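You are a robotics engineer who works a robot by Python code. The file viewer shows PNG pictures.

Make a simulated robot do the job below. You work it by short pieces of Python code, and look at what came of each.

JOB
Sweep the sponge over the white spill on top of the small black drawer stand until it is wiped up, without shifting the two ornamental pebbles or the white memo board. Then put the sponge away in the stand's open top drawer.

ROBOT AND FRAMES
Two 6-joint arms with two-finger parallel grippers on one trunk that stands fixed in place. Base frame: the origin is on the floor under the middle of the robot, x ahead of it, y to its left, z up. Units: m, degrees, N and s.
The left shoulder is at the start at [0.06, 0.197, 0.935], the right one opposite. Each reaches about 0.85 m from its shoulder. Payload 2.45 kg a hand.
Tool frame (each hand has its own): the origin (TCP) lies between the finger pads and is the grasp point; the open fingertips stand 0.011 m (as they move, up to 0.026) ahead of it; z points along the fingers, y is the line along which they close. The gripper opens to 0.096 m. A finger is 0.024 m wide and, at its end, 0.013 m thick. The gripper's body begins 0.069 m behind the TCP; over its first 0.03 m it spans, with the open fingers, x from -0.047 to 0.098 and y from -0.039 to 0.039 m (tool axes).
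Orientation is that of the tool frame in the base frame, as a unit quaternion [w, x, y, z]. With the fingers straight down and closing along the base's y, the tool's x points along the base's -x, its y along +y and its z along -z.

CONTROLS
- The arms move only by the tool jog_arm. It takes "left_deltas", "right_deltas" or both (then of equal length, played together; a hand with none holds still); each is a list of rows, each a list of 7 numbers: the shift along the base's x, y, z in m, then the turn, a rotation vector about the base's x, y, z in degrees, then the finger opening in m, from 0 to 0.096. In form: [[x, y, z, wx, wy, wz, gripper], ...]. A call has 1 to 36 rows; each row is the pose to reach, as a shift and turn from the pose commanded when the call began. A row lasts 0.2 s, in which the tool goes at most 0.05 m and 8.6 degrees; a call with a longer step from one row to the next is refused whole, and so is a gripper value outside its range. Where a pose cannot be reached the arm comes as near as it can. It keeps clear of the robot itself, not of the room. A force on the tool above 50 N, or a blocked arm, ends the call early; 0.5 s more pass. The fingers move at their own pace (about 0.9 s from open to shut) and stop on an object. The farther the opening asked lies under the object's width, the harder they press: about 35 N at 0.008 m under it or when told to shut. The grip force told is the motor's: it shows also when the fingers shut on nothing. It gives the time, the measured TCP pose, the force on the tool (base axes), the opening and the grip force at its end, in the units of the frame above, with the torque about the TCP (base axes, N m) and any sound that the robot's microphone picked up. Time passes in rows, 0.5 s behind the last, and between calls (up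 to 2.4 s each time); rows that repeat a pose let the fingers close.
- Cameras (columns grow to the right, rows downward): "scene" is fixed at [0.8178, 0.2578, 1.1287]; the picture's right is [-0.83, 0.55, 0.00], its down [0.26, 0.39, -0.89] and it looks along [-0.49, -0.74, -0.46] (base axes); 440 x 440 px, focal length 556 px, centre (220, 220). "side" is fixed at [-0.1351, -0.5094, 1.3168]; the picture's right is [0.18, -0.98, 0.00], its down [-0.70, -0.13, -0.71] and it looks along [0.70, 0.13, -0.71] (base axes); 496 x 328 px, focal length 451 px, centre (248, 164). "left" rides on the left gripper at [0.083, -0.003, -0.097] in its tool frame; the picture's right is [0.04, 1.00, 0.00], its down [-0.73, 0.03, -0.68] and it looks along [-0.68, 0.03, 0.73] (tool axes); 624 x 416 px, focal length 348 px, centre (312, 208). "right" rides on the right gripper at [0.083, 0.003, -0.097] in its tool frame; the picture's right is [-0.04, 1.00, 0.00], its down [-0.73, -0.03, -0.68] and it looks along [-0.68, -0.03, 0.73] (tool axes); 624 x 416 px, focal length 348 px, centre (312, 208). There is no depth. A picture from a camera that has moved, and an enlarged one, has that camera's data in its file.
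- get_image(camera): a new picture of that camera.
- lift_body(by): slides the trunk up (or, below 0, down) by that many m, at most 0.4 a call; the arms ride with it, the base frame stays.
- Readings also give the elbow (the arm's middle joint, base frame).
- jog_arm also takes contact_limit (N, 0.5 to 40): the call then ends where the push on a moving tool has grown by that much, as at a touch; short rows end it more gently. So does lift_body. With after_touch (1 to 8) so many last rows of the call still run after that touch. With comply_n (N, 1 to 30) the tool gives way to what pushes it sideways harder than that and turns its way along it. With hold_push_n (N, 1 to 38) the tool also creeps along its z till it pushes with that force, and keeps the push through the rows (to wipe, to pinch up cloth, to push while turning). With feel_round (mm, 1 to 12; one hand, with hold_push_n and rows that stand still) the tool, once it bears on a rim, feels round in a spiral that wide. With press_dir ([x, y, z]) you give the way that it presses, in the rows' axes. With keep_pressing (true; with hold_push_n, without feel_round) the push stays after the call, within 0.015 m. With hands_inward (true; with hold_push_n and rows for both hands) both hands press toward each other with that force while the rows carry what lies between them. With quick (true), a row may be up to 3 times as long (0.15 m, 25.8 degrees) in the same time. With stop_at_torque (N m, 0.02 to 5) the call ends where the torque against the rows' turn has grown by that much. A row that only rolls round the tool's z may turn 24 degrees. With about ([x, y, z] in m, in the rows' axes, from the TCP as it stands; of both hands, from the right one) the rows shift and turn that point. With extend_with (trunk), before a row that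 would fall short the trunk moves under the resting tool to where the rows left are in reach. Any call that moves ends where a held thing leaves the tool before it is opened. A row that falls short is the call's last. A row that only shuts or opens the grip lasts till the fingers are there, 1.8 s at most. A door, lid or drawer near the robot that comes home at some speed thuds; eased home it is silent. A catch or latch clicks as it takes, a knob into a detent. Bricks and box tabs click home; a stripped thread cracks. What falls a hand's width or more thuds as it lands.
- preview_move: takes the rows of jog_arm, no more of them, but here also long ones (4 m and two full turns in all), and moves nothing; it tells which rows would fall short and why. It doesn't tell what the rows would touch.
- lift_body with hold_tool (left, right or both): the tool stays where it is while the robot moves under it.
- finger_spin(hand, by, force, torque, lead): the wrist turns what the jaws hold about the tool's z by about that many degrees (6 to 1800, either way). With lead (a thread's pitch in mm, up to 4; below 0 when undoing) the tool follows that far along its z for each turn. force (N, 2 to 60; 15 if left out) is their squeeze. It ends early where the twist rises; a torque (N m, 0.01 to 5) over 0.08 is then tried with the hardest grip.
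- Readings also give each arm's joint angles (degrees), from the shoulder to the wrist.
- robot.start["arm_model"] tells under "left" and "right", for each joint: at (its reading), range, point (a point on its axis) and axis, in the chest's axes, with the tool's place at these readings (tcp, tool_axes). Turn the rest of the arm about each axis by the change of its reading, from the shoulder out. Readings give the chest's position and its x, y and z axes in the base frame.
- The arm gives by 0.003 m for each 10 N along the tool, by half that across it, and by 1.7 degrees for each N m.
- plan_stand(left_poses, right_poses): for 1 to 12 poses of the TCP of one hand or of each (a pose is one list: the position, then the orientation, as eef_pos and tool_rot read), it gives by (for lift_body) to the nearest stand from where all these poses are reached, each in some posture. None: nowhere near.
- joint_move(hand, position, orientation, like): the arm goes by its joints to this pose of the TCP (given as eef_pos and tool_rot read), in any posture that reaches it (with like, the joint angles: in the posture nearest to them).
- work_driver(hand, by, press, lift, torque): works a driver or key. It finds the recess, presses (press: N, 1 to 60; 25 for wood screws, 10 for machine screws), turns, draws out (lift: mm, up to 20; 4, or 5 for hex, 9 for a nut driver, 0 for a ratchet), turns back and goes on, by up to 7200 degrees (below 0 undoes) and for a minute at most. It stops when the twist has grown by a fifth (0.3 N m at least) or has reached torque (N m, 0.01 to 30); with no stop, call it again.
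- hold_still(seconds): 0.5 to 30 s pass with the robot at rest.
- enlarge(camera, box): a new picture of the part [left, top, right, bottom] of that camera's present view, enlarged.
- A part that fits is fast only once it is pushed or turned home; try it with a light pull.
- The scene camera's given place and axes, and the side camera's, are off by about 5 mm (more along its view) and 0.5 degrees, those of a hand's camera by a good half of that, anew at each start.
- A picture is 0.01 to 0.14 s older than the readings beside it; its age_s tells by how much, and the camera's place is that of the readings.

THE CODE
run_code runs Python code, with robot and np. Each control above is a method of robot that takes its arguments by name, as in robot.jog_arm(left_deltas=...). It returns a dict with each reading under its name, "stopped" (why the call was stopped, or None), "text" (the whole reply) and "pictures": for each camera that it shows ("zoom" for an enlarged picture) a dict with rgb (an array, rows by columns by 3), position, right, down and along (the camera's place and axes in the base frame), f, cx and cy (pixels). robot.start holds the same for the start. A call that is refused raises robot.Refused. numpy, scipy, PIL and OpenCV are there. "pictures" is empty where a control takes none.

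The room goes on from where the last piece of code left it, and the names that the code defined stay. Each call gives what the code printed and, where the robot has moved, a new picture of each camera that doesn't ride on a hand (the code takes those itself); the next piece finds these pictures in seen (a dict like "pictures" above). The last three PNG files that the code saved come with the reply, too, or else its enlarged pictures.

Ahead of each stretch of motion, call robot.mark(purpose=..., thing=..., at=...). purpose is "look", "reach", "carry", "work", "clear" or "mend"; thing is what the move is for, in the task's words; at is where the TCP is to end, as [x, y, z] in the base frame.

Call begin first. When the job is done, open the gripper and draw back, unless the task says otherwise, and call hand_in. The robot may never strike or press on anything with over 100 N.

Request:
begin()

```text
The code runs in /workdir/runs/start0.
time_s: 0.0
left_eef_pos: [0.4338, -0.0564, 0.9578]
left_tool_rot: [0.0, -0.001, 1.0, 0.0]
left_ft_force: [1.0, -0.2, 0.1]
left_ft_torque: [0.01, -0.01, 0.03]
left_width: 0.0961
left_grip_force: 0.0
left_joint angles: [-40.7, 36.2, 0.0, 82.2, -15.6, 75.5, 46.5]
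left_elbow: [0.2334, 0.1453, 1.2193]
right_eef_pos: [0.3628, -0.4607, 0.8604]
right_tool_rot: [0.001, 0.0, 1.0, 0.0]
right_ft_force: [-0.4, 0.2, 0.0]
right_ft_torque: [0.02, 0.01, -0.03]
right_width: 0.096
right_grip_force: 0.0
right_joint angles: [32.9, 9.4, 0.0, 107.0, -20.8, 54.3, -22.0]
right_elbow: [0.1381, -0.3527, 1.2248]
trunk travel left (down, up): [-0.41, 0.18]
chest position: [0.0007, 0.0001, 0.9344]
chest axes: [[1.0, 0.0002, -0.0005], [-0.0002, 1.0, 0.0], [0.0005, 0.0, 1.0]]
at 0 s; pictures: scene, side
```

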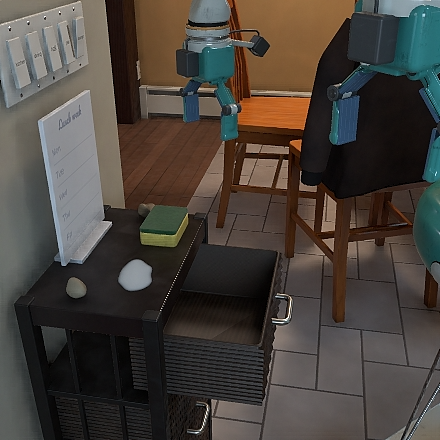

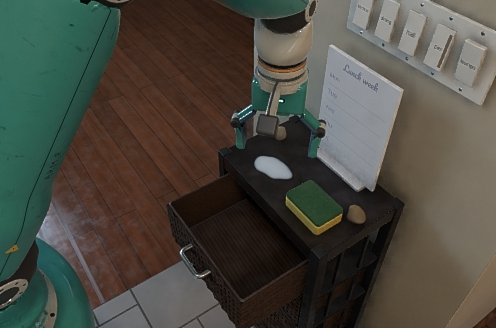

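```python
from PIL import Image
print(robot.start.keys())
print(robot.start['text'])
P={}
for c in ['scene','side','left','right']:
    r=robot.get_image(camera=c)
    P[c]=r['pictures'][c]
    print(c,{k:v for k,v in P[c].items() if k!='rgb'})
Image.fromarray(P['left']['rgb']).save('l.png')
Image.fromarray(P['right']['rgb']).save('r.png')
print(robot.start['arm_model'])
```

```text
dict_keys(['stopped', 'text', 'time_s', 'left_eef_pos', 'left_tool_rot', 'left_ft_force', 'left_ft_torque', 'left_width', 'left_grip_force', 'left_joint angles', 'left_elbow', 'right_eef_pos', 'right_tool_rot', 'right_ft_force', 'right_ft_torque', 'right_width', 'right_grip_force', 'right_joint angles', 'right_elbow', 'trunk travel left (down, up)', 'chest position', 'chest axes', 'pictures', 'arm_model'])
time_s: 0.0
left_eef_pos: [0.4338, -0.0564, 0.9578]
left_tool_rot: [0.0, -0.001, 1.0, 0.0]
left_ft_force: [1.0, -0.2, 0.1]
left_ft_torque: [0.01, -0.01, 0.03]
left_width: 0.0961
left_grip_force: 0.0
left_joint angles: [-40.7, 36.2, 0.0, 82.2, -15.6, 75.5, 46.5]
left_elbow: [0.2334, 0.1453, 1.2193]
right_eef_pos: [0.3628, -0.4607, 0.8604]
right_tool_rot: [0.001, 0.0, 1.0, 0.0]
right_ft_force: [-0.4, 0.2, 0.0]
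right_ft_torque: [0.02, 0.01, -0.03]
right_width: 0.096
right_grip_force: 0.0
right_joint angles: [32.9, 9.4, 0.0, 107.0, -20.8, 54.3, -22.0]
right_elbow: [0.1381, -0.3527, 1.2248]
trunk travel left (down, up): [-0.41, 0.18]
chest position: [0.0007, 0.0001, 0.9344]
chest axes: [[1.0, 0.0002, -0.0005], [-0.0002, 1.0, 0.0], [0.0005, 0.0, 1.0]]
scene {'position': array([0.8178, 0.2578, 1.1287]), 'right': array([-0.8322,  0.5544,  0.    ]), 'down': array([ 0.2565,  0.3851, -0.8865]), 'along': array([-0.4915, -0.7378, -0.4627]), 'f': 556.5, 'cx': 220.0, 'cy': 220.0, 'age_s': 0.083}
side {'position': array([-0.1351, -0.5094,  1.3168]), 'right': array([ 0.1797, -0.9837,  0.    ]), 'down': array([-0.6957, -0.1271, -0.707 ]), 'along': array([ 0.6954,  0.127 , -0.7073]), 'f': 450.6, 'cx': 248.0, 'cy': 164.0, 'age_s': 0.09}
left {'position': array([ 0.3526, -0.0616,  1.0566]), 'right': array([-0.0389,  0.9993, -0.0015]), 'down': array([0.7332, 0.0295, 0.6794]), 'along': array([ 0.679 ,  0.0254, -0.7338]), 'f': 347.7, 'cx': 312.0, 'cy': 208.0, 'age_s': 0.031}
right {'position': array([ 0.281 , -0.457 ,  0.9594]), 'right': array([ 4.030e-02,  9.992e-01, -3.000e-04]), 'down': array([ 0.734 , -0.0294,  0.6785]), 'along': array([ 0.6779, -0.0276, -0.7346]), 'f': 347.7, 'cx': 312.0, 'cy': 208.0, 'age_s': 0.046}
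{'left': {'at': [-40.7, 36.22, 0.0, 82.18, -15.57, 75.49, 46.47], 'range': [[-129.0, 129.0], [-84.0, 118.0], [0.0, 0.0], [2.0, 147.0], [-164.0, 164.0], [-115.0, 115.0], [-172.0, 172.0]], 'point': [[0.0596, 0.143, -0.147], [0.0595, 0.1972, 0.0015], [0.1045, 0.1887, 0.0909], [0.2311, 0.1439, 0.2863], [0.3047, 0.0802, 0.2966], [0.4341, -0.0559, 0.2481], [0.4341, -0.0559, 0.1781]], 'axis': [[-0.0005, 0.3429, 0.9394], [0.6523, 0.7121, -0.2597], [0.0, 0.0, 0.0], [0.6523, 0.7121, -0.2597], [-0.6669, 0.702, 0.2498], [0.725, 0.6887, 0.0003], [-0.0007, 0.0003, 1.0]], 'slides': [False, False, False, False, False, False, False], 'tcp': [0.4342, -0.056, 0.0265], 'tool_axes': [[-1.0, 0.0001, -0.0007], [0.0001, 1.0, -0.0003], [0.0007, -0.0003, -1.0]]}, 'right': {'at': [32.87, 9.41, 0.0, 106.97, -20.78, 54.26, -22.04], 'range': [[-129.0, 129.0], [-84.0, 118.0], [0.0, 0.0], [2.0, 147.0], [-164.0, 164.0], [-115.0, 115.0], [-172.0, 172.0]], 'point': [[0.0596, -0.1429, -0.147], [0.0595, -0.1972, 0.0015], [0.0733, -0.2395, 0.0916], [0.1348, -0.3542, 0.2897], [0.2167, -0.4009, 0.2633], [0.3627, -0.4599, 0.1501], [0.3627, -0.4599, 0.0801]], 'axis': [[0.0005, 0.3429, -0.9394], [0.5426, 0.789, 0.2882], [0.0, 0.0, 0.0], [0.5426, 0.789, 0.2882], [0.7527, -0.3044, -0.5838], [0.3751, 0.927, 0.0002], [0.0005, 0.0001, -1.0]], 'slides': [False, False, False, False, False, False, False], 'tcp': [0.3628, -0.4599, -0.0715], 'tool_axes': [[-1.0, -0.0002, -0.0005], [-0.0002, 1.0, 0.0001], [0.0005, 0.0001, -1.0]]}}
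at 0 s; pictures: l.png, r.png
```

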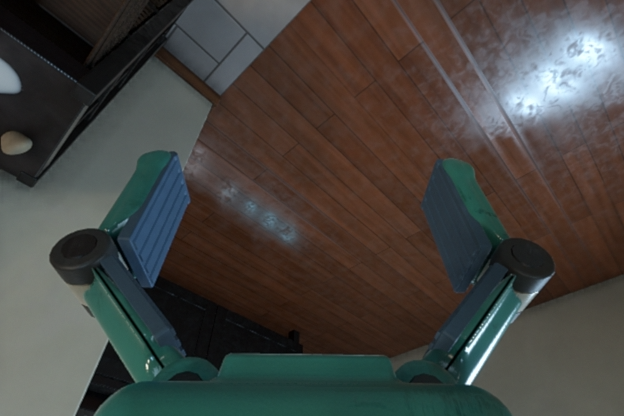

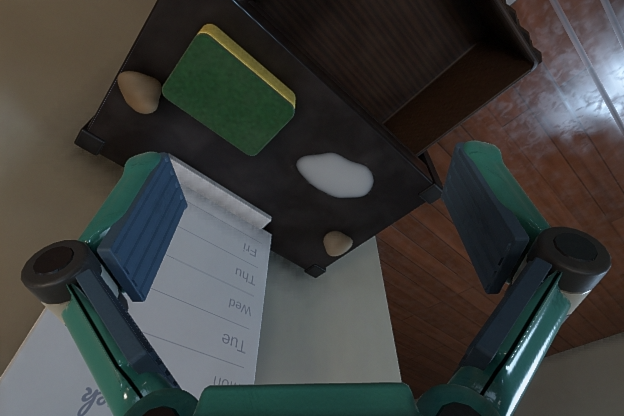

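```python
Z={}
def zoom(cam,box,name):
    r=robot.enlarge(camera=cam,box=box)
    p=r['pictures']['zoom']; Z[name]=p
    Image.fromarray(p['rgb']).save(name+'.png')
    print(name,p['rgb'].shape,{k:v for k,v in p.items() if k!='rgb'})
    return p
zoom('scene',[0,170,220,390],'sc1')
zoom('side',[210,100,410,300],'sd1')
zoom('right',[100,0,400,280],'r1');
```

```text
sc1 (440, 440, 3) {'position': array([0.8178, 0.2578, 1.1287]), 'right': array([-0.8322,  0.5544,  0.    ]), 'down': array([ 0.2565,  0.3851, -0.8865]), 'along': array([-0.4915, -0.7378, -0.4627]), 'f': 1113.0, 'cx': 440.0, 'cy': 100.0, 'age_s': 0.083}
sd1 (328, 496, 3) {'position': array([-0.1351, -0.5094,  1.3168]), 'right': array([ 0.1797, -0.9837,  0.    ]), 'down': array([-0.6957, -0.1271, -0.707 ]), 'along': array([ 0.6954,  0.127 , -0.7073]), 'f': 739.0, 'cx': 146.3, 'cy': 105.0, 'age_s': 0.09}
r1 (416, 624, 3) {'position': array([ 0.281 , -0.457 ,  0.9594]), 'right': array([ 4.030e-02,  9.992e-01, -3.000e-04]), 'down': array([ 0.734 , -0.0294,  0.6785]), 'along': array([ 0.6779, -0.0276, -0.7346]), 'f': 516.6, 'cx': 404.1, 'cy': 309.0, 'age_s': 0.046}
at 0 s; pictures: sc1.png, sd1.png, r1.png
```

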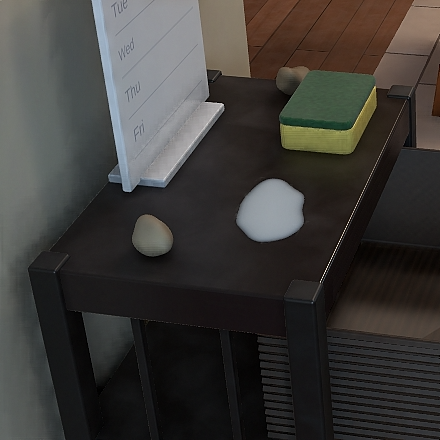

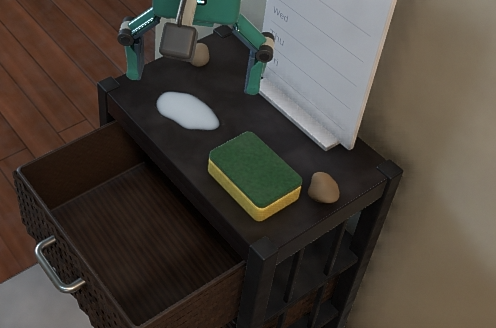

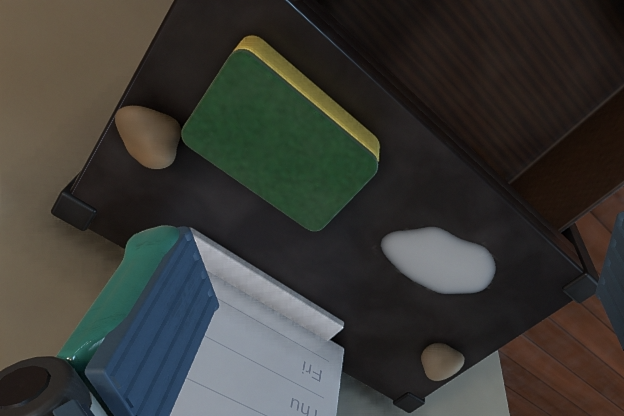

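```python
def up(name,k=2):
    im=Image.fromarray(Z[name]['rgb']); im.resize((im.width*k,im.height*k),Image.LANCZOS).save(name+'.png')
zoom('scene',[110,190,220,300],'sc2'); up('sc2')
zoom('side',[245,150,380,240],'sd2'); up('sd2')
zoom('right',[110,15,395,205],'r2'); up('r2')
```

```text
sc2 (440, 440, 3) {'position': array([0.8178, 0.2578, 1.1287]), 'right': array([-0.8322,  0.5544,  0.    ]), 'down': array([ 0.2565,  0.3851, -0.8865]), 'along': array([-0.4915, -0.7378, -0.4627]), 'f': 2225.9, 'cx': 440.0, 'cy': 120.0, 'age_s': 0.083}
sd2 (328, 496, 3) {'position': array([-0.1351, -0.5094,  1.3168]), 'right': array([ 0.1797, -0.9837,  0.    ]), 'down': array([-0.6957, -0.1271, -0.707 ]), 'along': array([ 0.6954,  0.127 , -0.7073]), 'f': 1642.1, 'cx': 12.9, 'cy': 51.0, 'age_s': 0.09}
r2 (416, 624, 3) {'position': array([ 0.281 , -0.457 ,  0.9594]), 'right': array([ 4.030e-02,  9.992e-01, -3.000e-04]), 'down': array([ 0.734 , -0.0294,  0.6785]), 'along': array([ 0.6779, -0.0276, -0.7346]), 'f': 761.4, 'cx': 442.3, 'cy': 422.6, 'age_s': 0.046}
at 0 s; pictures: sc2.png, sd2.png, r2.png
```

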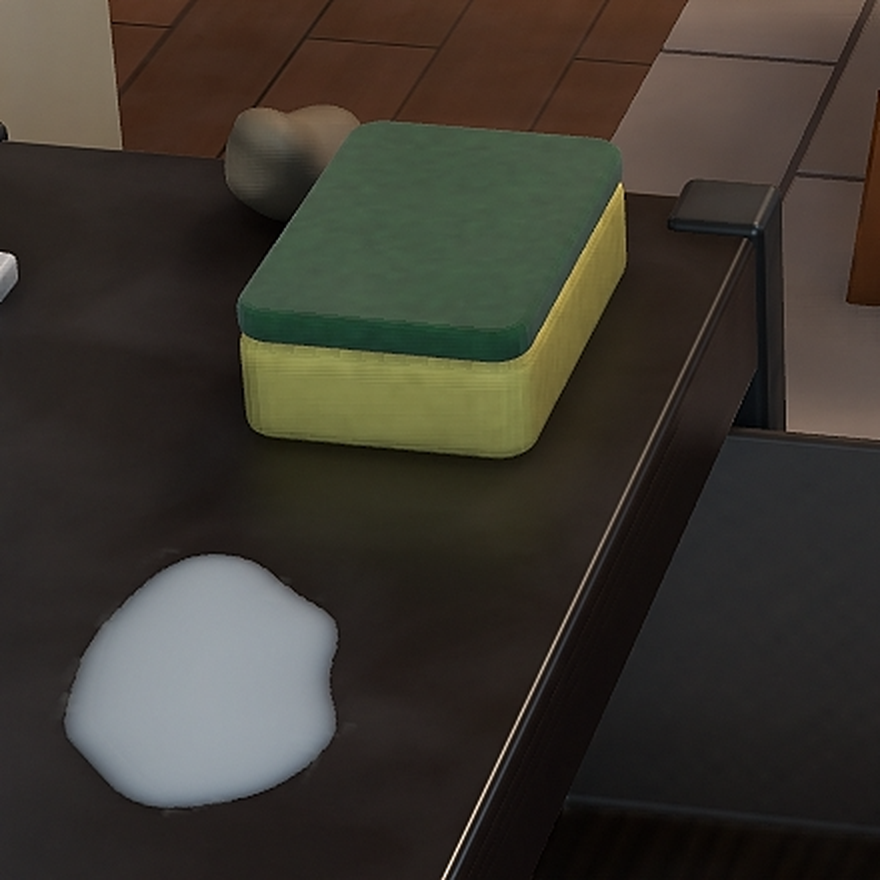

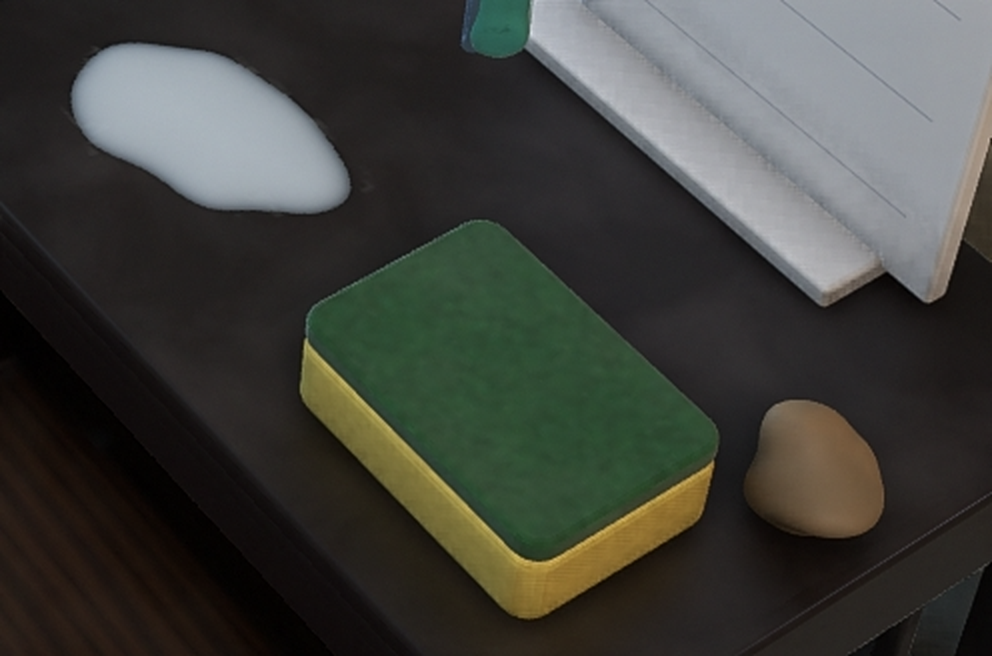

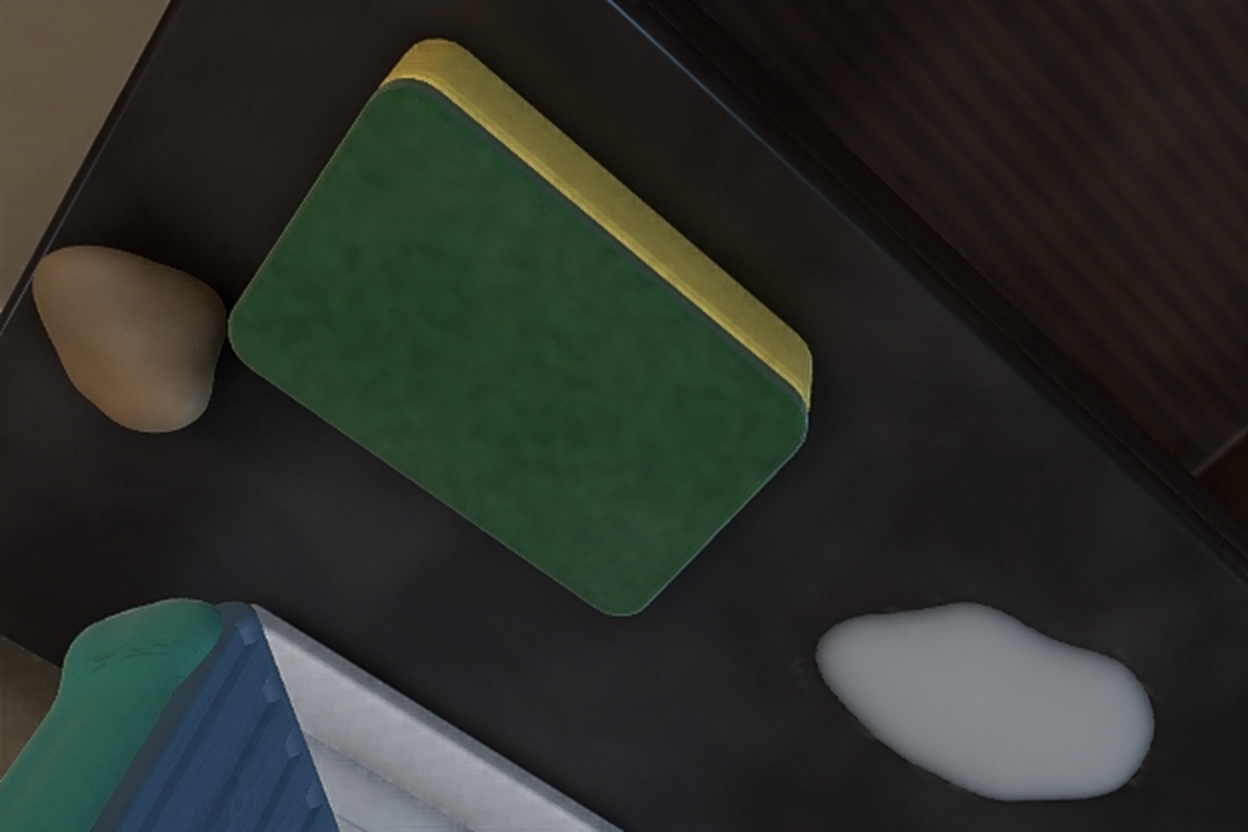

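```python
def ray(p,u,v):
    d=p['along']+p['right']*(u-p['cx'])/p['f']+p['down']*(v-p['cy'])/p['f']
    return np.array(p['position']),d/np.linalg.norm(d)
def tri(obs):
    A=np.zeros((3,3));b=np.zeros(3);R=[]
    for p,u,v in obs:
        o,d=ray(p,u,v);M=np.eye(3)-np.outer(d,d);A+=M;b+=M@o;R.append((o,M))
    x=np.linalg.solve(A,b)
    return x,[round(float(np.linalg.norm(M@(x-o))),4) for o,M in R]
def onz(p,u,v,z):
    o,d=ray(p,u,v);return o+d*(z-o[2])/d[2]
def proj(p,x):
    d=np.array(x)-p['position'];z=d@p['along']
    return np.array([p['cx']+p['f']*(d@p['right'])/z,p['cy']+p['f']*(d@p['down'])/z])
np.set_printoptions(precision=4,suppress=True)
c={'A':[(536,329),(297,314),(820,424)],'B':[(228,302),(485,209),(624,628)],'C':[(366,119),(730,440),(217,341)],'D':[(631,141),(531,556),(398,70)]}
for k,v in c.items():
    obs=[(Z[n],u/2,w/2) for n,(u,w) in zip(['sc2','sd2','r2'],v)]
    print(k,*tri(obs), tri(obs[:2])[0],tri(obs[1:])[0],tri(obs[::2])[0])
# posts
posts={'frontL':[('sc1',303,290),('sd1',108,84),('r1',583,289)],'backL':[('sc1',48,261),('sd1',223,31),('r1',409,402)],'backR':[('sc1',208,74),('sd1',390,168),('r1',73,211)],'frontR':[('sc1',402,90),('sd1',264,247)]}
for k,v in posts.items(): print(k,*tri([(Z[n],u,w) for n,u,w in v]))
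print('pebL',*tri([(Z['sc1'],152,236),(Z['r1'],442,361),(Z['sd1'],199,54)]))
print('pebR',*tri([(Z['sc1'],294,80),(Z['r1'],148,136),(Z['sd1'],324,187)]))
print('spill',*tri([(Z['sc1'],271,211),(Z['r1'],439,260),(Z['sd1'],187,110)]))
```

```text
A [ 0.4237 -0.4748  0.6787] [0.0062, 0.0047, 0.0015] [ 0.4232 -0.4742  0.6786] [ 0.4221 -0.4767  0.6855] [ 0.4224 -0.4735  0.6772]
B [ 0.4713 -0.521   0.6783] [0.0047, 0.003, 0.0019] [ 0.4711 -0.52    0.678 ] [ 0.469  -0.5218  0.6841] [ 0.4703 -0.5208  0.677 ]
C [ 0.4031 -0.5879  0.6774] [0.0055, 0.0036, 0.0028] [ 0.4036 -0.5861  0.6769] [ 0.4005 -0.5876  0.6855] [ 0.4017 -0.5891  0.6747]
D [ 0.358  -0.5417  0.6774] [0.0044, 0.0039, 0.0021] [ 0.359  -0.5401  0.6774] [ 0.355  -0.5415  0.6868] [ 0.3561 -0.5429  0.6741]
frontL [ 0.5494 -0.3281  0.648 ] [0.0054, 0.005, 0.0026]
backL [ 0.6883 -0.4676  0.6465] [0.0063, 0.0025, 0.0042]
backR [ 0.4648 -0.6901  0.6491] [0.0059, 0.0037, 0.0041]
frontR [ 0.328  -0.5493  0.6496] [0.0043, 0.0043]
pebL [ 0.618 -0.439  0.658] [0.0064, 0.0032, 0.0054]
pebR [ 0.4104 -0.6121  0.6602] [0.0067, 0.0044, 0.0055]
spill [ 0.521  -0.4391  0.6443] [0.006, 0.0013, 0.0048]
at 0 s; pictures: none, as the robot has not moved
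```

```python
def gam(name,k=2,g=0.55):
    a=(255*(Z[name]['rgb']/255.)**g).astype(np.uint8)
    im=Image.fromarray(a); im.resize((im.width*k,im.height*k),Image.LANCZOS).save(name+'.png')
zoom('scene',[120,230,310,420],'sc3'); gam('sc3')
zoom('side',[130,160,384,328],'sd3'); gam('sd3')
Z['r0']=P['right']; gam('r0')
```

```text
sc3 (440, 440, 3) {'position': array([0.8178, 0.2578, 1.1287]), 'right': array([-0.8322,  0.5544,  0.    ]), 'down': array([ 0.2565,  0.3851, -0.8865]), 'along': array([-0.4915, -0.7378, -0.4627]), 'f': 1288.7, 'cx': 231.6, 'cy': -23.2, 'age_s': 0.083}
sd3 (328, 496, 3) {'position': array([-0.1351, -0.5094,  1.3168]), 'right': array([ 0.1797, -0.9837,  0.    ]), 'down': array([-0.6957, -0.1271, -0.707 ]), 'along': array([ 0.6954,  0.127 , -0.7073]), 'f': 879.7, 'cx': 230.4, 'cy': 7.8, 'age_s': 0.09}
at 0 s; pictures: sc3.png, sd3.png, r0.png
```

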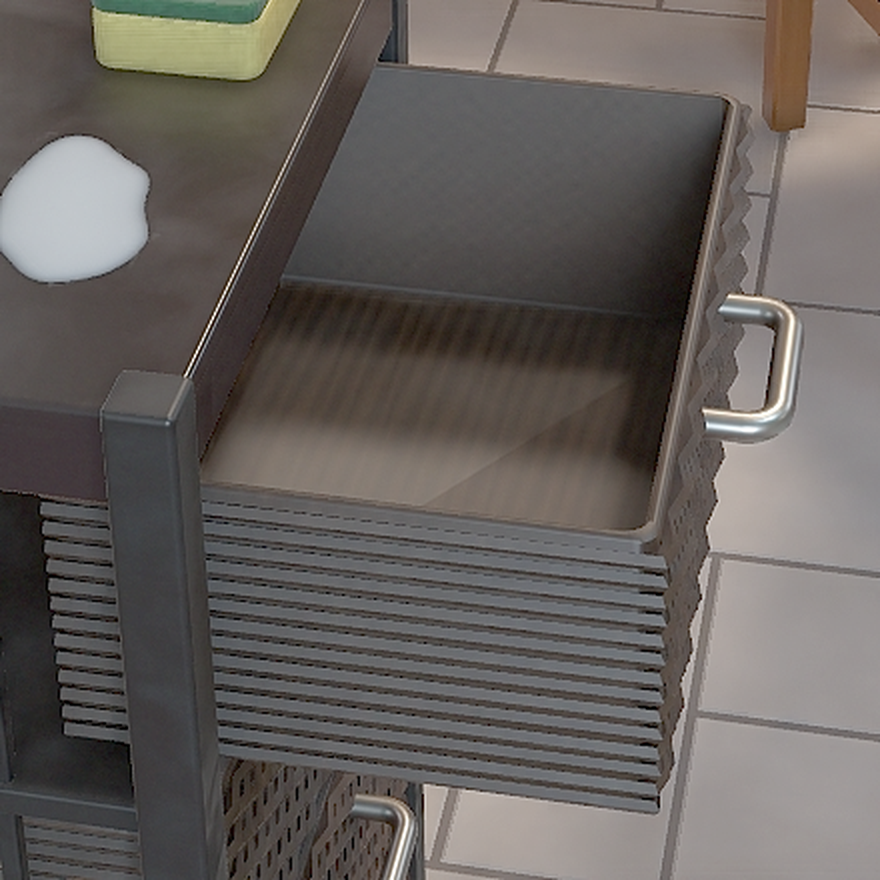

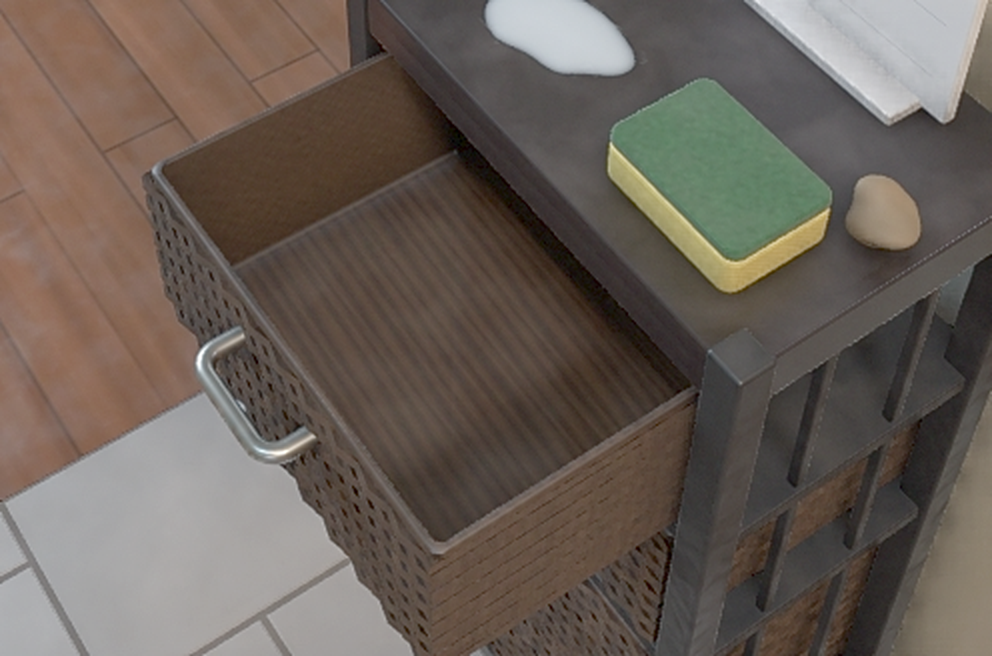

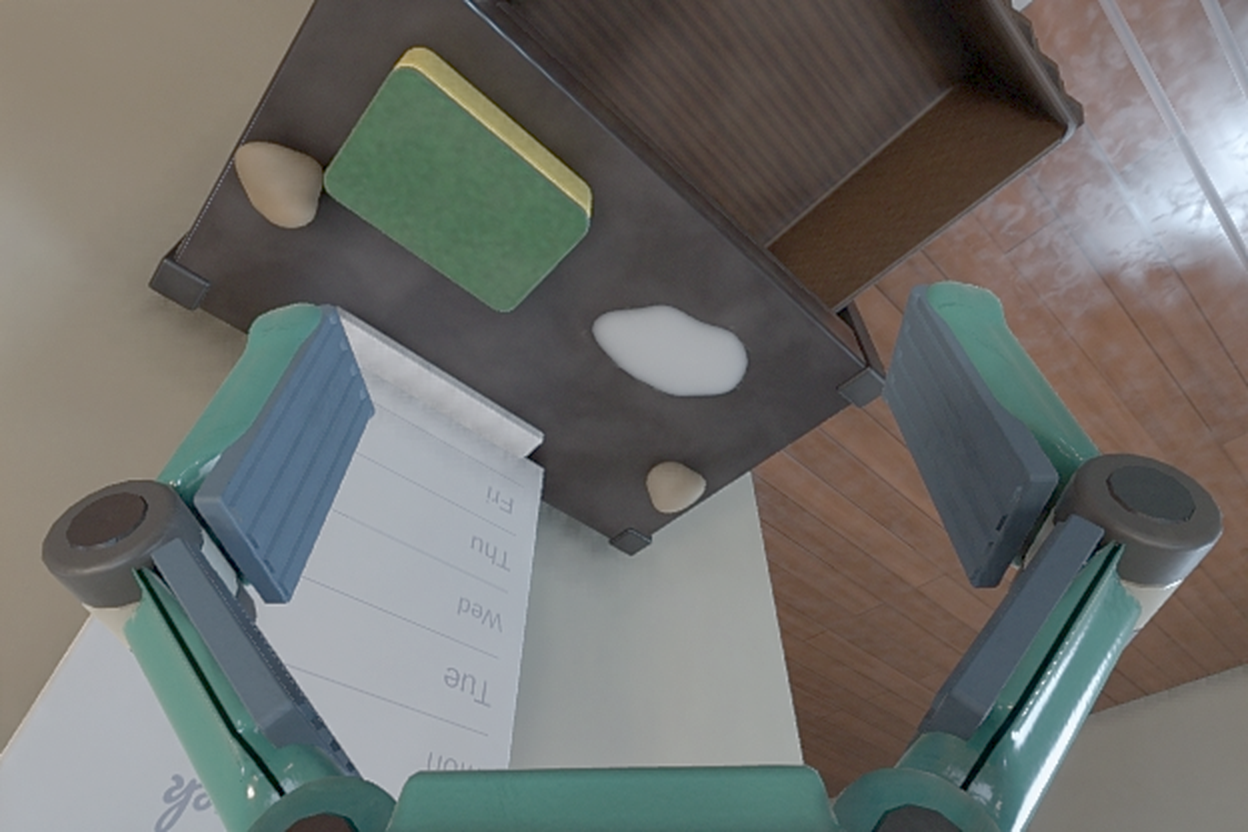

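```python
zoom('scene',[0,80,200,280],'sc4'); gam('sc4',g=0.8)
zoom('side',[200,30,457,200],'sd4'); gam('sd4',g=0.8)
zoom('scene',[150,10,290,150],'sc5'); gam('sc5',g=0.8)
```

```text
sc4 (440, 440, 3) {'position': array([0.8178, 0.2578, 1.1287]), 'right': array([-0.8322,  0.5544,  0.    ]), 'down': array([ 0.2565,  0.3851, -0.8865]), 'along': array([-0.4915, -0.7378, -0.4627]), 'f': 1224.2, 'cx': 484.0, 'cy': 308.0, 'age_s': 0.083}
sd4 (328, 496, 3) {'position': array([-0.1351, -0.5094,  1.3168]), 'right': array([ 0.1797, -0.9837,  0.    ]), 'down': array([-0.6957, -0.1271, -0.707 ]), 'along': array([ 0.6954,  0.127 , -0.7073]), 'f': 869.4, 'cx': 92.7, 'cy': 258.5, 'age_s': 0.09}
sc5 (440, 440, 3) {'position': array([0.8178, 0.2578, 1.1287]), 'right': array([-0.8322,  0.5544,  0.    ]), 'down': array([ 0.2565,  0.3851, -0.8865]), 'along': array([-0.4915, -0.7378, -0.4627]), 'f': 1748.9, 'cx': 220.0, 'cy': 660.0, 'age_s': 0.083}
at 0 s; pictures: sc4.png, sd4.png, sc5.png
```

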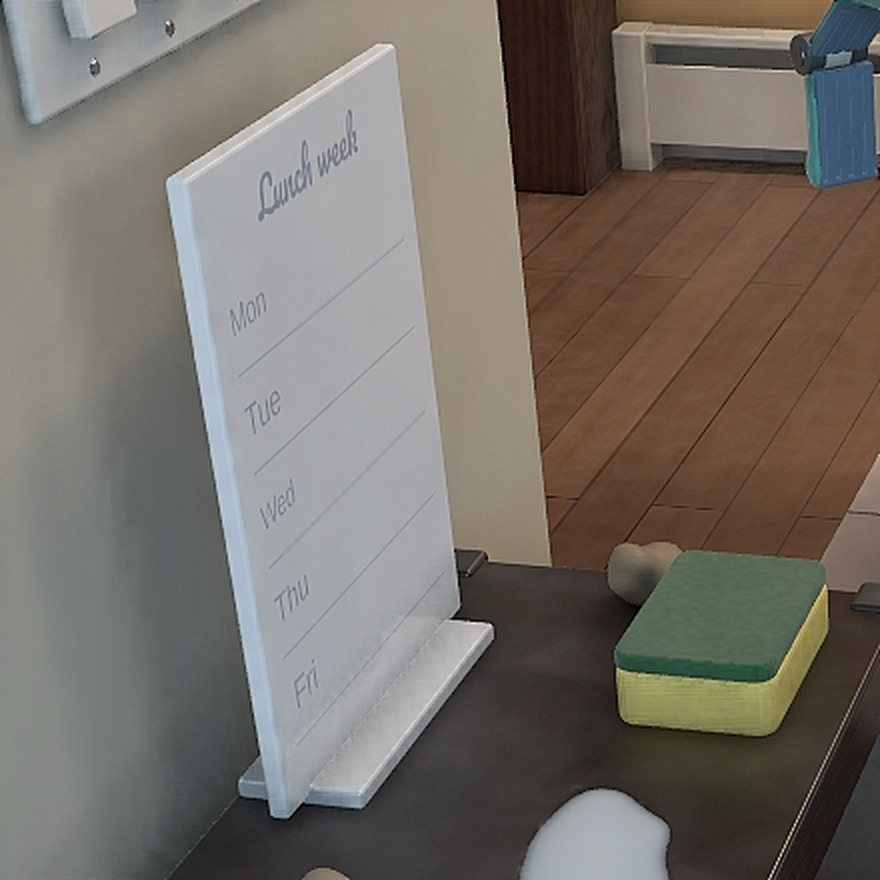

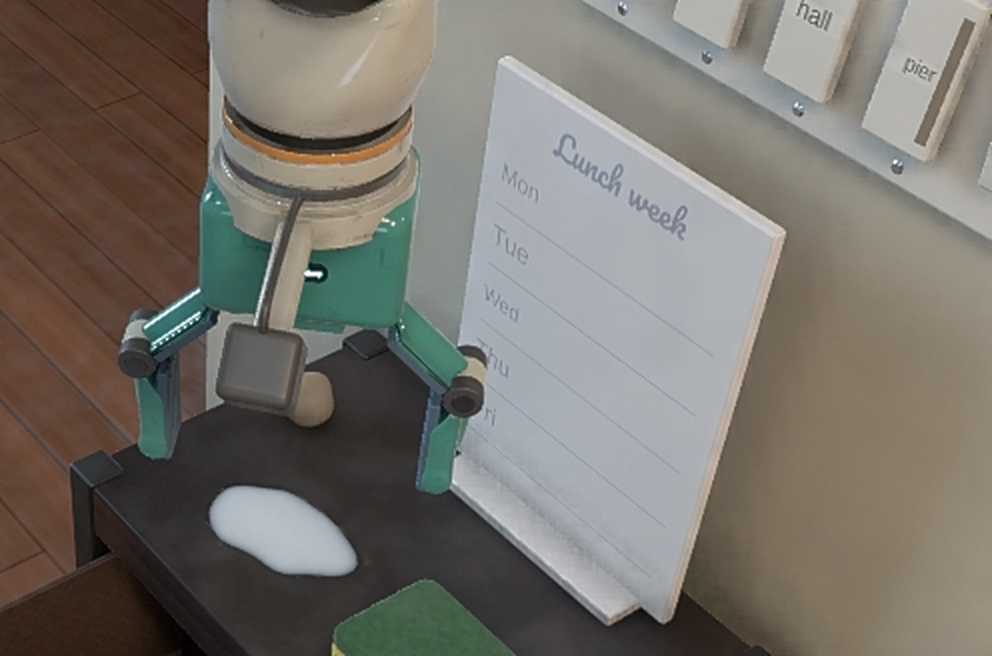

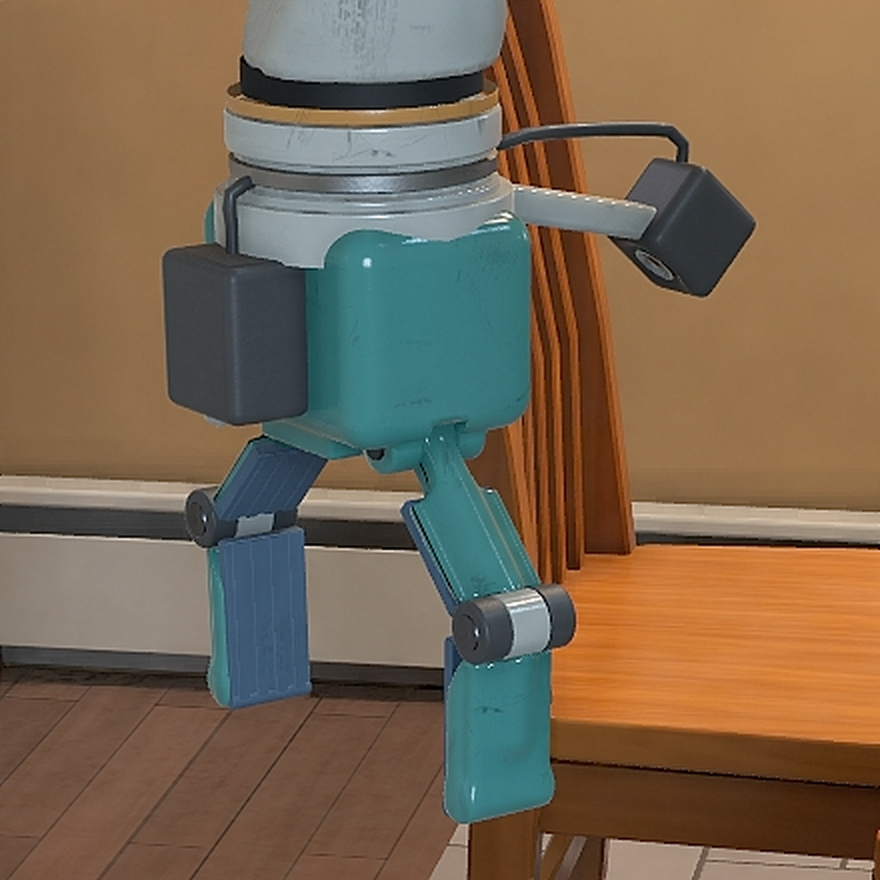

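```python
import cv2
O=np.array([0.328,-0.549,0]);U=np.array([1,1,0])/2**.5;V=np.array([1,-1,0])/2**.5
def uv(x): d=np.array(x)-O; return np.array([d@U,d@V,d[2]])
def xyz(u,v,z): return O+U*u+V*v+np.array([0,0,z])
def T(name,*o):
    x,e=tri([(Z[n],a/2,b/2) for n,a,b in o]); print(name,uv(x),e); return x
T('board topL',('sc4',186,181),('sd4',502,61))
T('board topR',('sc4',394,47),('sd4',778,238))
T('foot R',('sc4',493,626),('sd4',611,617))
T('foot L',('sc4',362,797),('r0',543,436))
T('drawer frontL',('sc3',648,535),('sd3',159,168),('r0',1070,130))
T('drawer frontR',('sc3',730,99),('sd3',439,546))
T('drawer floor frontL',('sd3',232,268),('r0',955,86))
print('floor far edge scene', [uv(onz(Z['sc3'],a/2,b/2,z)) for a,b in [(290,280),(680,318)] for z in (0.47,0.48,0.49,0.5)])
print('floor edge side', [uv(onz(Z['sd3'],a/2,b/2,z)) for a,b in [(236,267),(455,152)] for z in (0.47,0.48,0.49,0.5)])
print('floor edge right', [uv(onz(Z['r0'],a/2,b/2,z)) for a,b in [(950,89),(768,246)] for z in (0.47,0.48,0.49,0.5)])
def spill(p,seed,z,thr=90):
    g=p['rgb'].min(2); m=(g>thr).astype(np.uint8)
    n,l=cv2.connectedComponents(m); mm=(l==l[seed[1],seed[0]]).astype(np.uint8)
    c=max(cv2.findContours(mm,cv2.RETR_EXTERNAL,cv2.CHAIN_APPROX_NONE)[0],key=len)[:,0]
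    return np.array([uv(onz(p,a+.5,b+.5,z)) for a,b in c])
for n,s in [('sc2',(100,340)),('sd2',(105,62)),('r2',(495,350))]:
    for z in (0.64,0.645,0.65):
        q=spill(Z[n],s,z,70); print(n,z,q.min(0),q.max(0))
for i,n in enumerate(['sc2','sd2','r2']):
    print(n,[uv(onz(Z[n],v[i][0]/2,v[i][1]/2,0.678))[:2] for k,v in c.items()])
from scipy.spatial.transform import Rotation as Rot
def quat(yaw):
    q=(Rot.from_euler('z',yaw,degrees=True)*Rot.from_quat([0,1,0,0])).as_quat(); return [q[3],*q[:3]]
poses=[[*xyz(*a),*quat(45)] for a in [(0.073,0.048,0.678),(0.25,0.058,0.675),(0.155,-0.08,0.72),(0.155,-0.08,0.52)]]
print(robot.plan_stand(right_poses=[[float(a) for a in p] for p in poses])['text'])
```

```text
board topL [0.2134 0.1772 0.8894] [0.0034, 0.0034]
board topR [0.0445 0.177  0.8898] [0.0028, 0.0028]
foot R [0.0627 0.1546 0.6514] [0.0048, 0.0048]
foot L [0.1988 0.1533 0.6496] [0.0043, 0.0043]
drawer frontL [ 0.289  -0.1521  0.5985] [0.0056, 0.0078, 0.0026]
drawer frontR [ 0.0224 -0.1496  0.5993] [0.0048, 0.0048]
drawer floor frontL [ 0.2551 -0.1284  0.5396] [0.0042, 0.0042]
floor far edge scene [array([0.0019, 0.0377, 0.47  ]), array([0.0158, 0.0337, 0.48  ]), array([0.0297, 0.0297, 0.49  ]), array([0.0436, 0.0257, 0.5   ]), array([-0.0035, -0.1358,  0.47  ]), array([ 0.0104, -0.1372,  0.48  ]), array([ 0.0244, -0.1385,  0.49  ]), array([ 0.0384, -0.1399,  0.5   ])]
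floor edge side [array([ 0.2988, -0.1047,  0.47  ]), array([ 0.2917, -0.1077,  0.48  ]), array([ 0.2846, -0.1106,  0.49  ]), array([ 0.2776, -0.1136,  0.5   ]), array([0.2987, 0.0535, 0.47  ]), array([0.2916, 0.0486, 0.48  ]), array([0.2845, 0.0438, 0.49  ]), array([0.2775, 0.039 , 0.5   ])]
floor edge right [array([ 0.2966, -0.1321,  0.47  ]), array([ 0.2912, -0.1314,  0.48  ]), array([ 0.2858, -0.1307,  0.49  ]), array([ 0.2804, -0.13  ,  0.5   ]), array([0.2982, 0.0248, 0.47  ]), array([0.2928, 0.0223, 0.48  ]), array([0.2874, 0.0198, 0.49  ]), array([0.2819, 0.0173, 0.5   ])]
sc2 0.64 [0.1652 0.0235 0.64  ] [0.2546 0.0816 0.64  ]
sc2 0.645 [0.1729 0.021  0.645 ] [0.2614 0.0785 0.645 ]
sc2 0.65 [0.1805 0.0184 0.65  ] [0.2682 0.0753 0.65  ]
sd2 0.64 [0.1731 0.0355 0.64  ] [0.2616 0.0934 0.64  ]
sd2 0.645 [0.1696 0.0326 0.645 ] [0.2574 0.0901 0.645 ]
sd2 0.65 [0.1661 0.0297 0.65  ] [0.2533 0.0867 0.65  ]
r2 0.64 [0.1722 0.0309 0.64  ] [0.2643 0.091  0.64  ]
r2 0.645 [0.17   0.0289 0.645 ] [0.2607 0.088  0.645 ]
r2 0.65 [0.1678 0.0269 0.65  ] [0.257  0.0851 0.65  ]
sc2 [array([0.1241, 0.0086]), array([0.1254, 0.0761]), array([0.0343, 0.0737]), array([0.0334, 0.0109])]
sd2 [array([0.1222, 0.0211]), array([0.1231, 0.0852]), array([0.0279, 0.0842]), array([0.0288, 0.0198])]
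r2 [array([0.1206, 0.0171]), array([0.1208, 0.0838]), array([0.0238, 0.0829]), array([0.0243, 0.0166])]
by: 0.0
at 0 s; pictures: scene, side
```

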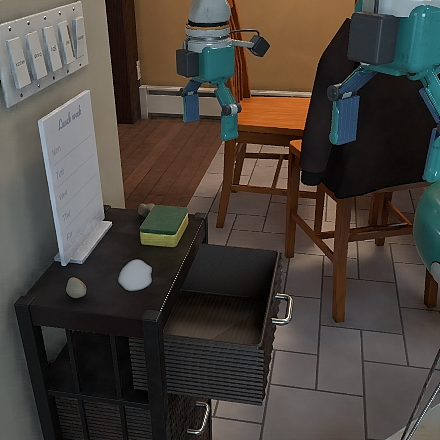

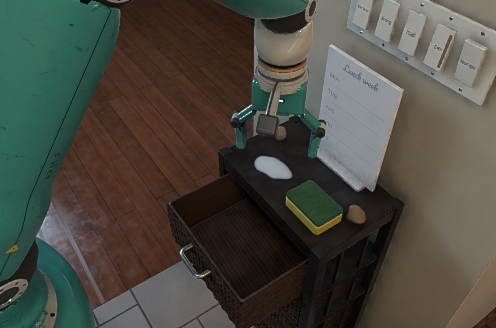

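```python
def ease(n):
    t=np.arange(1,n+1)/n; return (1-np.cos(np.pi*t))/2
def show(r):
    print('stopped:',r['stopped'],'t',r['time_s'],'pos',r['right_eef_pos'],'uv',uv(r['right_eef_pos']),'rot',r['right_tool_rot'],'F',r['right_ft_force'],'T',r['right_ft_torque'],'w',r['right_width'],'g',r['right_grip_force'])
    for l in r['text'].split('\n'):
        if not l.startswith(('left_','right_e','right_t','right_w','right_g','right_ft_t','time','chest a')): print('  ',l)
p0=np.array(robot.start['right_eef_pos']); p1=xyz(0.073,0.050,0.745)
rows=[[*map(float,(p1-p0)*s),0,0,float(45*s),0.096] for s in ease(9)]
pv=[rows[-1]]+[[*map(float,xyz(*a)-p0),0,0,45,0.096] for a in [(0.073,0.05,0.678),(0.25,0.058,0.675),(0.2,0.058,0.72),(0.155,-0.08,0.72),(0.155,-0.075,0.515)]]
print(robot.preview_move(right_deltas=pv)['text'])
robot.mark(purpose='reach',thing='sponge',at=[float(a) for a in xyz(0.073,0.05,0.68)])
r=robot.jog_arm(right_deltas=rows); show(r)
Z['h1']=robot.get_image(camera='right')['pictures']['right']; gam('h1',g=0.7)
```

```text
every row is in reach
stopped: None t 2.9 pos [0.4155, -0.5322, 0.7465] uv [0.0738 0.05   0.7465] rot [0.0, -0.382, 0.924, 0.0] F [-0.4, -0.3, -0.1] T [-0.03, 0.01, -0.02] w 0.096 g 0.0
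   right_ft_force: [-0.4, -0.3, -0.1]
   right_joint angles: [40.5, 31.5, 0.0, 90.3, -21.0, 46.8, -72.5]
   right joints allow a turn about the tool's z of: [240.0, -100.0]
   trunk travel left (down, up): [-0.41, 0.18]
   chest position: [0.0007, 0.0001, 0.9344]
at 3 s; pictures: scene, side, h1.png
```

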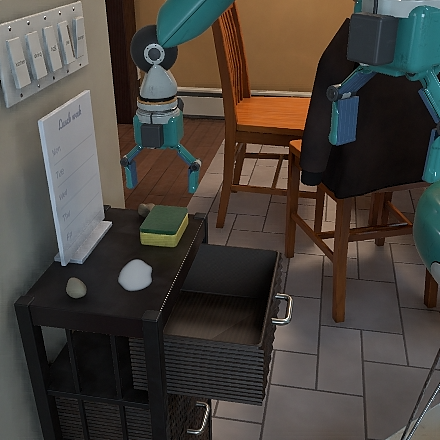

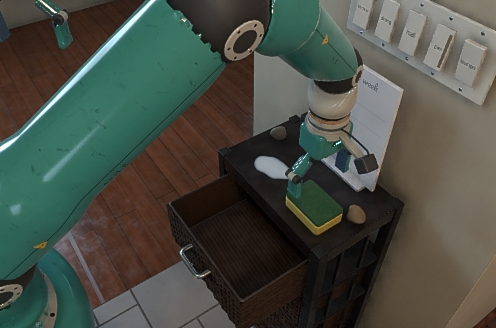

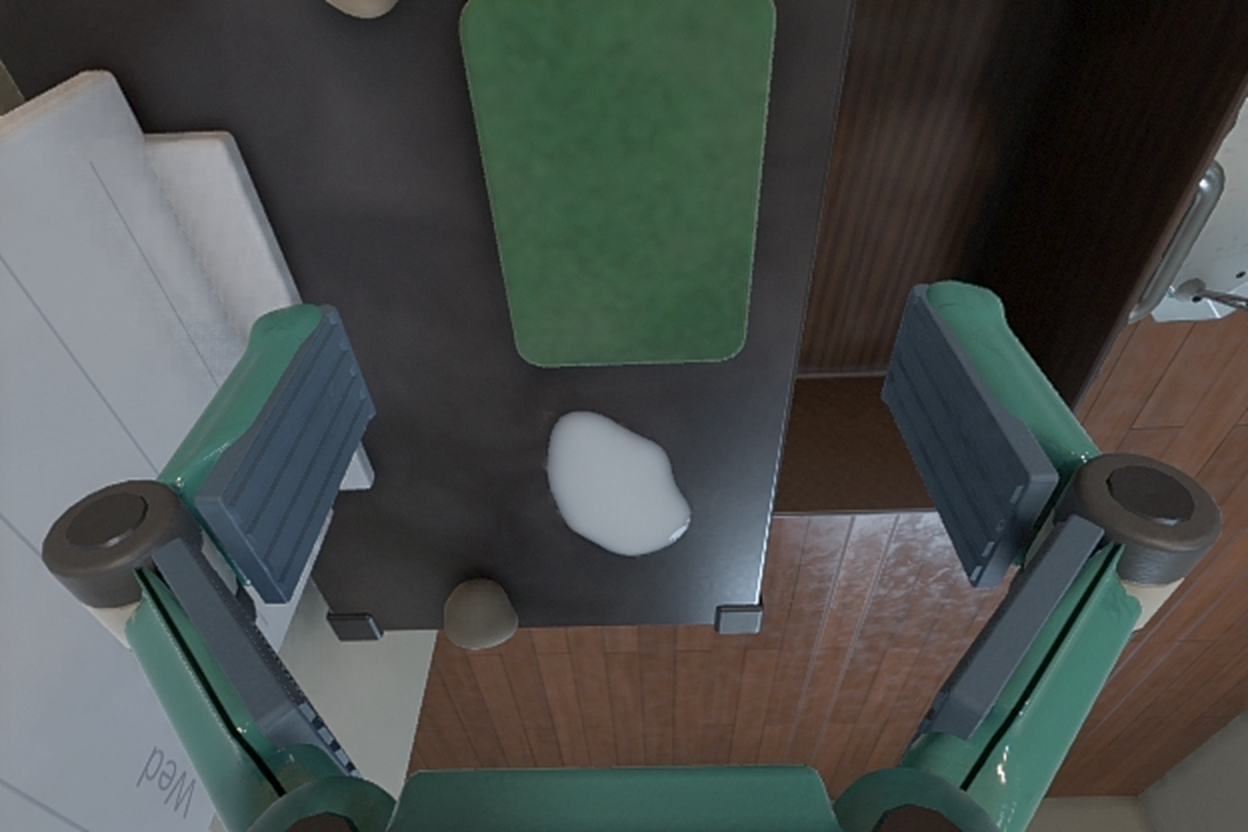

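```python
T('A',('r2',820,424),('h1',745,360))
T('B',('r2',624,628),('h1',519,368))
T('frontL',('r1',583*2,289*2),('h1',739,622))
T('backL',('r1',409*2,402*2),('h1',356,629))
T('pebL',('r0',676,487),('h1',481,613))
for z in (0.675,0.68,0.685):
    print(z,[uv(onz(Z['h1'],a/2,b/2,z))[:2] for a,b in [(745,360),(519,368),(460,35),(776,20)]])
for z in (0.64,0.645,0.65):
    q=spill(Z['h1'],(308,240),z,65); print(z,q.min(0),q.max(0))
print('front edge',[uv(onz(Z['h1'],a/2,b/2,0.646))[:2] for a,b in [(855,5),(764,590)]])
print('drawer front',[uv(onz(Z['h1'],a/2,b/2,0.6))[:2] for a,b in [(1240,100),(1085,400)]])
zoom('scene',[105,135,225,255],'sc6'); gam('sc6',g=0.8)
```

```text
A [0.1195 0.0156 0.6822] [0.0003, 0.0003]
B [0.1204 0.0827 0.6807] [0.0007, 0.0007]
frontL [0.3119 0.0001 0.6537] [0.0008, 0.0008]
backL [0.3108 0.1978 0.6532] [0.001, 0.001]
pebL [0.2849 0.127  0.6621] [0.0004, 0.0004]
0.675 [array([0.1254, 0.0144]), array([0.1257, 0.0844]), array([0.0319, 0.0839]), array([0.0319, 0.0148])]
0.68 [array([0.1215, 0.0154]), array([0.1217, 0.0833]), array([0.0307, 0.0828]), array([0.0307, 0.0158])]
0.685 [array([0.1175, 0.0163]), array([0.1177, 0.0822]), array([0.0295, 0.0817]), array([0.0295, 0.0167])]
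0.64 [0.1771 0.0266 0.64  ] [0.2724 0.0878 0.64  ]
0.645 [0.1726 0.0271 0.645 ] [0.2655 0.0867 0.645 ]
0.65 [0.1681 0.0275 0.65  ] [0.2586 0.0857 0.65  ]
front edge [array([ 0.0363, -0.01  ]), array([ 0.2963, -0.0118])]
drawer front [array([ 0.0805, -0.1578]), array([ 0.2154, -0.1605])]
sc6 (440, 440, 3) {'position': array([0.8178, 0.2578, 1.1287]), 'right': array([-0.8322,  0.5544,  0.    ]), 'down': array([ 0.2565,  0.3851, -0.8865]), 'along': array([-0.4915, -0.7378, -0.4627]), 'f': 2040.4, 'cx': 421.7, 'cy': 311.7, 'age_s': 0.062}
at 3 s; pictures: sc6.png
```

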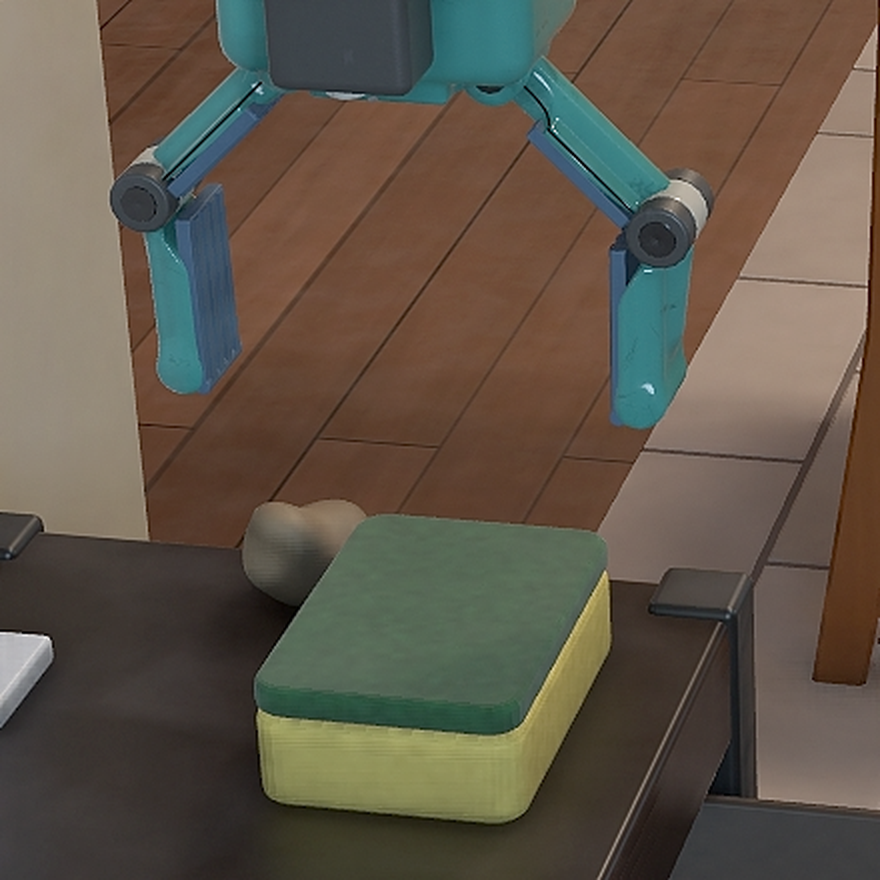

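```python
p0=np.array(r['right_eef_pos']); p1=xyz(0.0728,0.0497,0.681)
rows=[[*map(float,(p1-p0)*s),0,0,0,0.096] for s in ease(6)]
rows.append(rows[-1][:6]+[0.058])
robot.mark(purpose='reach',thing='sponge',at=[float(a) for a in p1])
r=robot.jog_arm(right_deltas=rows); show(r)
Z['h2']=robot.get_image(camera='right')['pictures']['right']; gam('h2',g=0.7)
zoom('scene',[105,165,225,285],'sc6'); gam('sc6',g=0.8)
zoom('side',[245,150,380,240],'sd6'); gam('sd6',g=0.8)
```

```text
stopped: None t 5.4 pos [0.4133, -0.5329, 0.6812] uv [0.0717 0.0489 0.6812] rot [-0.001, -0.382, 0.924, -0.001] F [-0.4, -0.3, 1.9] T [-0.02, 0.0, 0.01] w 0.059 g 3.4
   right_ft_force: [-0.4, -0.3, 1.9]
   right_joint angles: [42.7, 38.6, 0.0, 90.7, -23.6, 39.2, -70.7]
   right joints allow a turn about the tool's z of: [240.0, -100.0]
   trunk travel left (down, up): [-0.41, 0.18]
   chest position: [0.0007, 0.0001, 0.9344]
sc6 (440, 440, 3) {'position': array([0.8178, 0.2578, 1.1287]), 'right': array([-0.8322,  0.5544,  0.    ]), 'down': array([ 0.2565,  0.3851, -0.8865]), 'along': array([-0.4915, -0.7378, -0.4627]), 'f': 2040.4, 'cx': 421.7, 'cy': 201.7, 'age_s': 0.048}
sd6 (328, 496, 3) {'position': array([-0.1351, -0.5094,  1.3168]), 'right': array([ 0.1797, -0.9837,  0.    ]), 'down': array([-0.6957, -0.1271, -0.707 ]), 'along': array([ 0.6954,  0.127 , -0.7073]), 'f': 1642.1, 'cx': 12.9, 'cy': 51.0, 'age_s': 0.055}
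at 5 s; pictures: scene, side, h2.png, sc6.png, sd6.png
```

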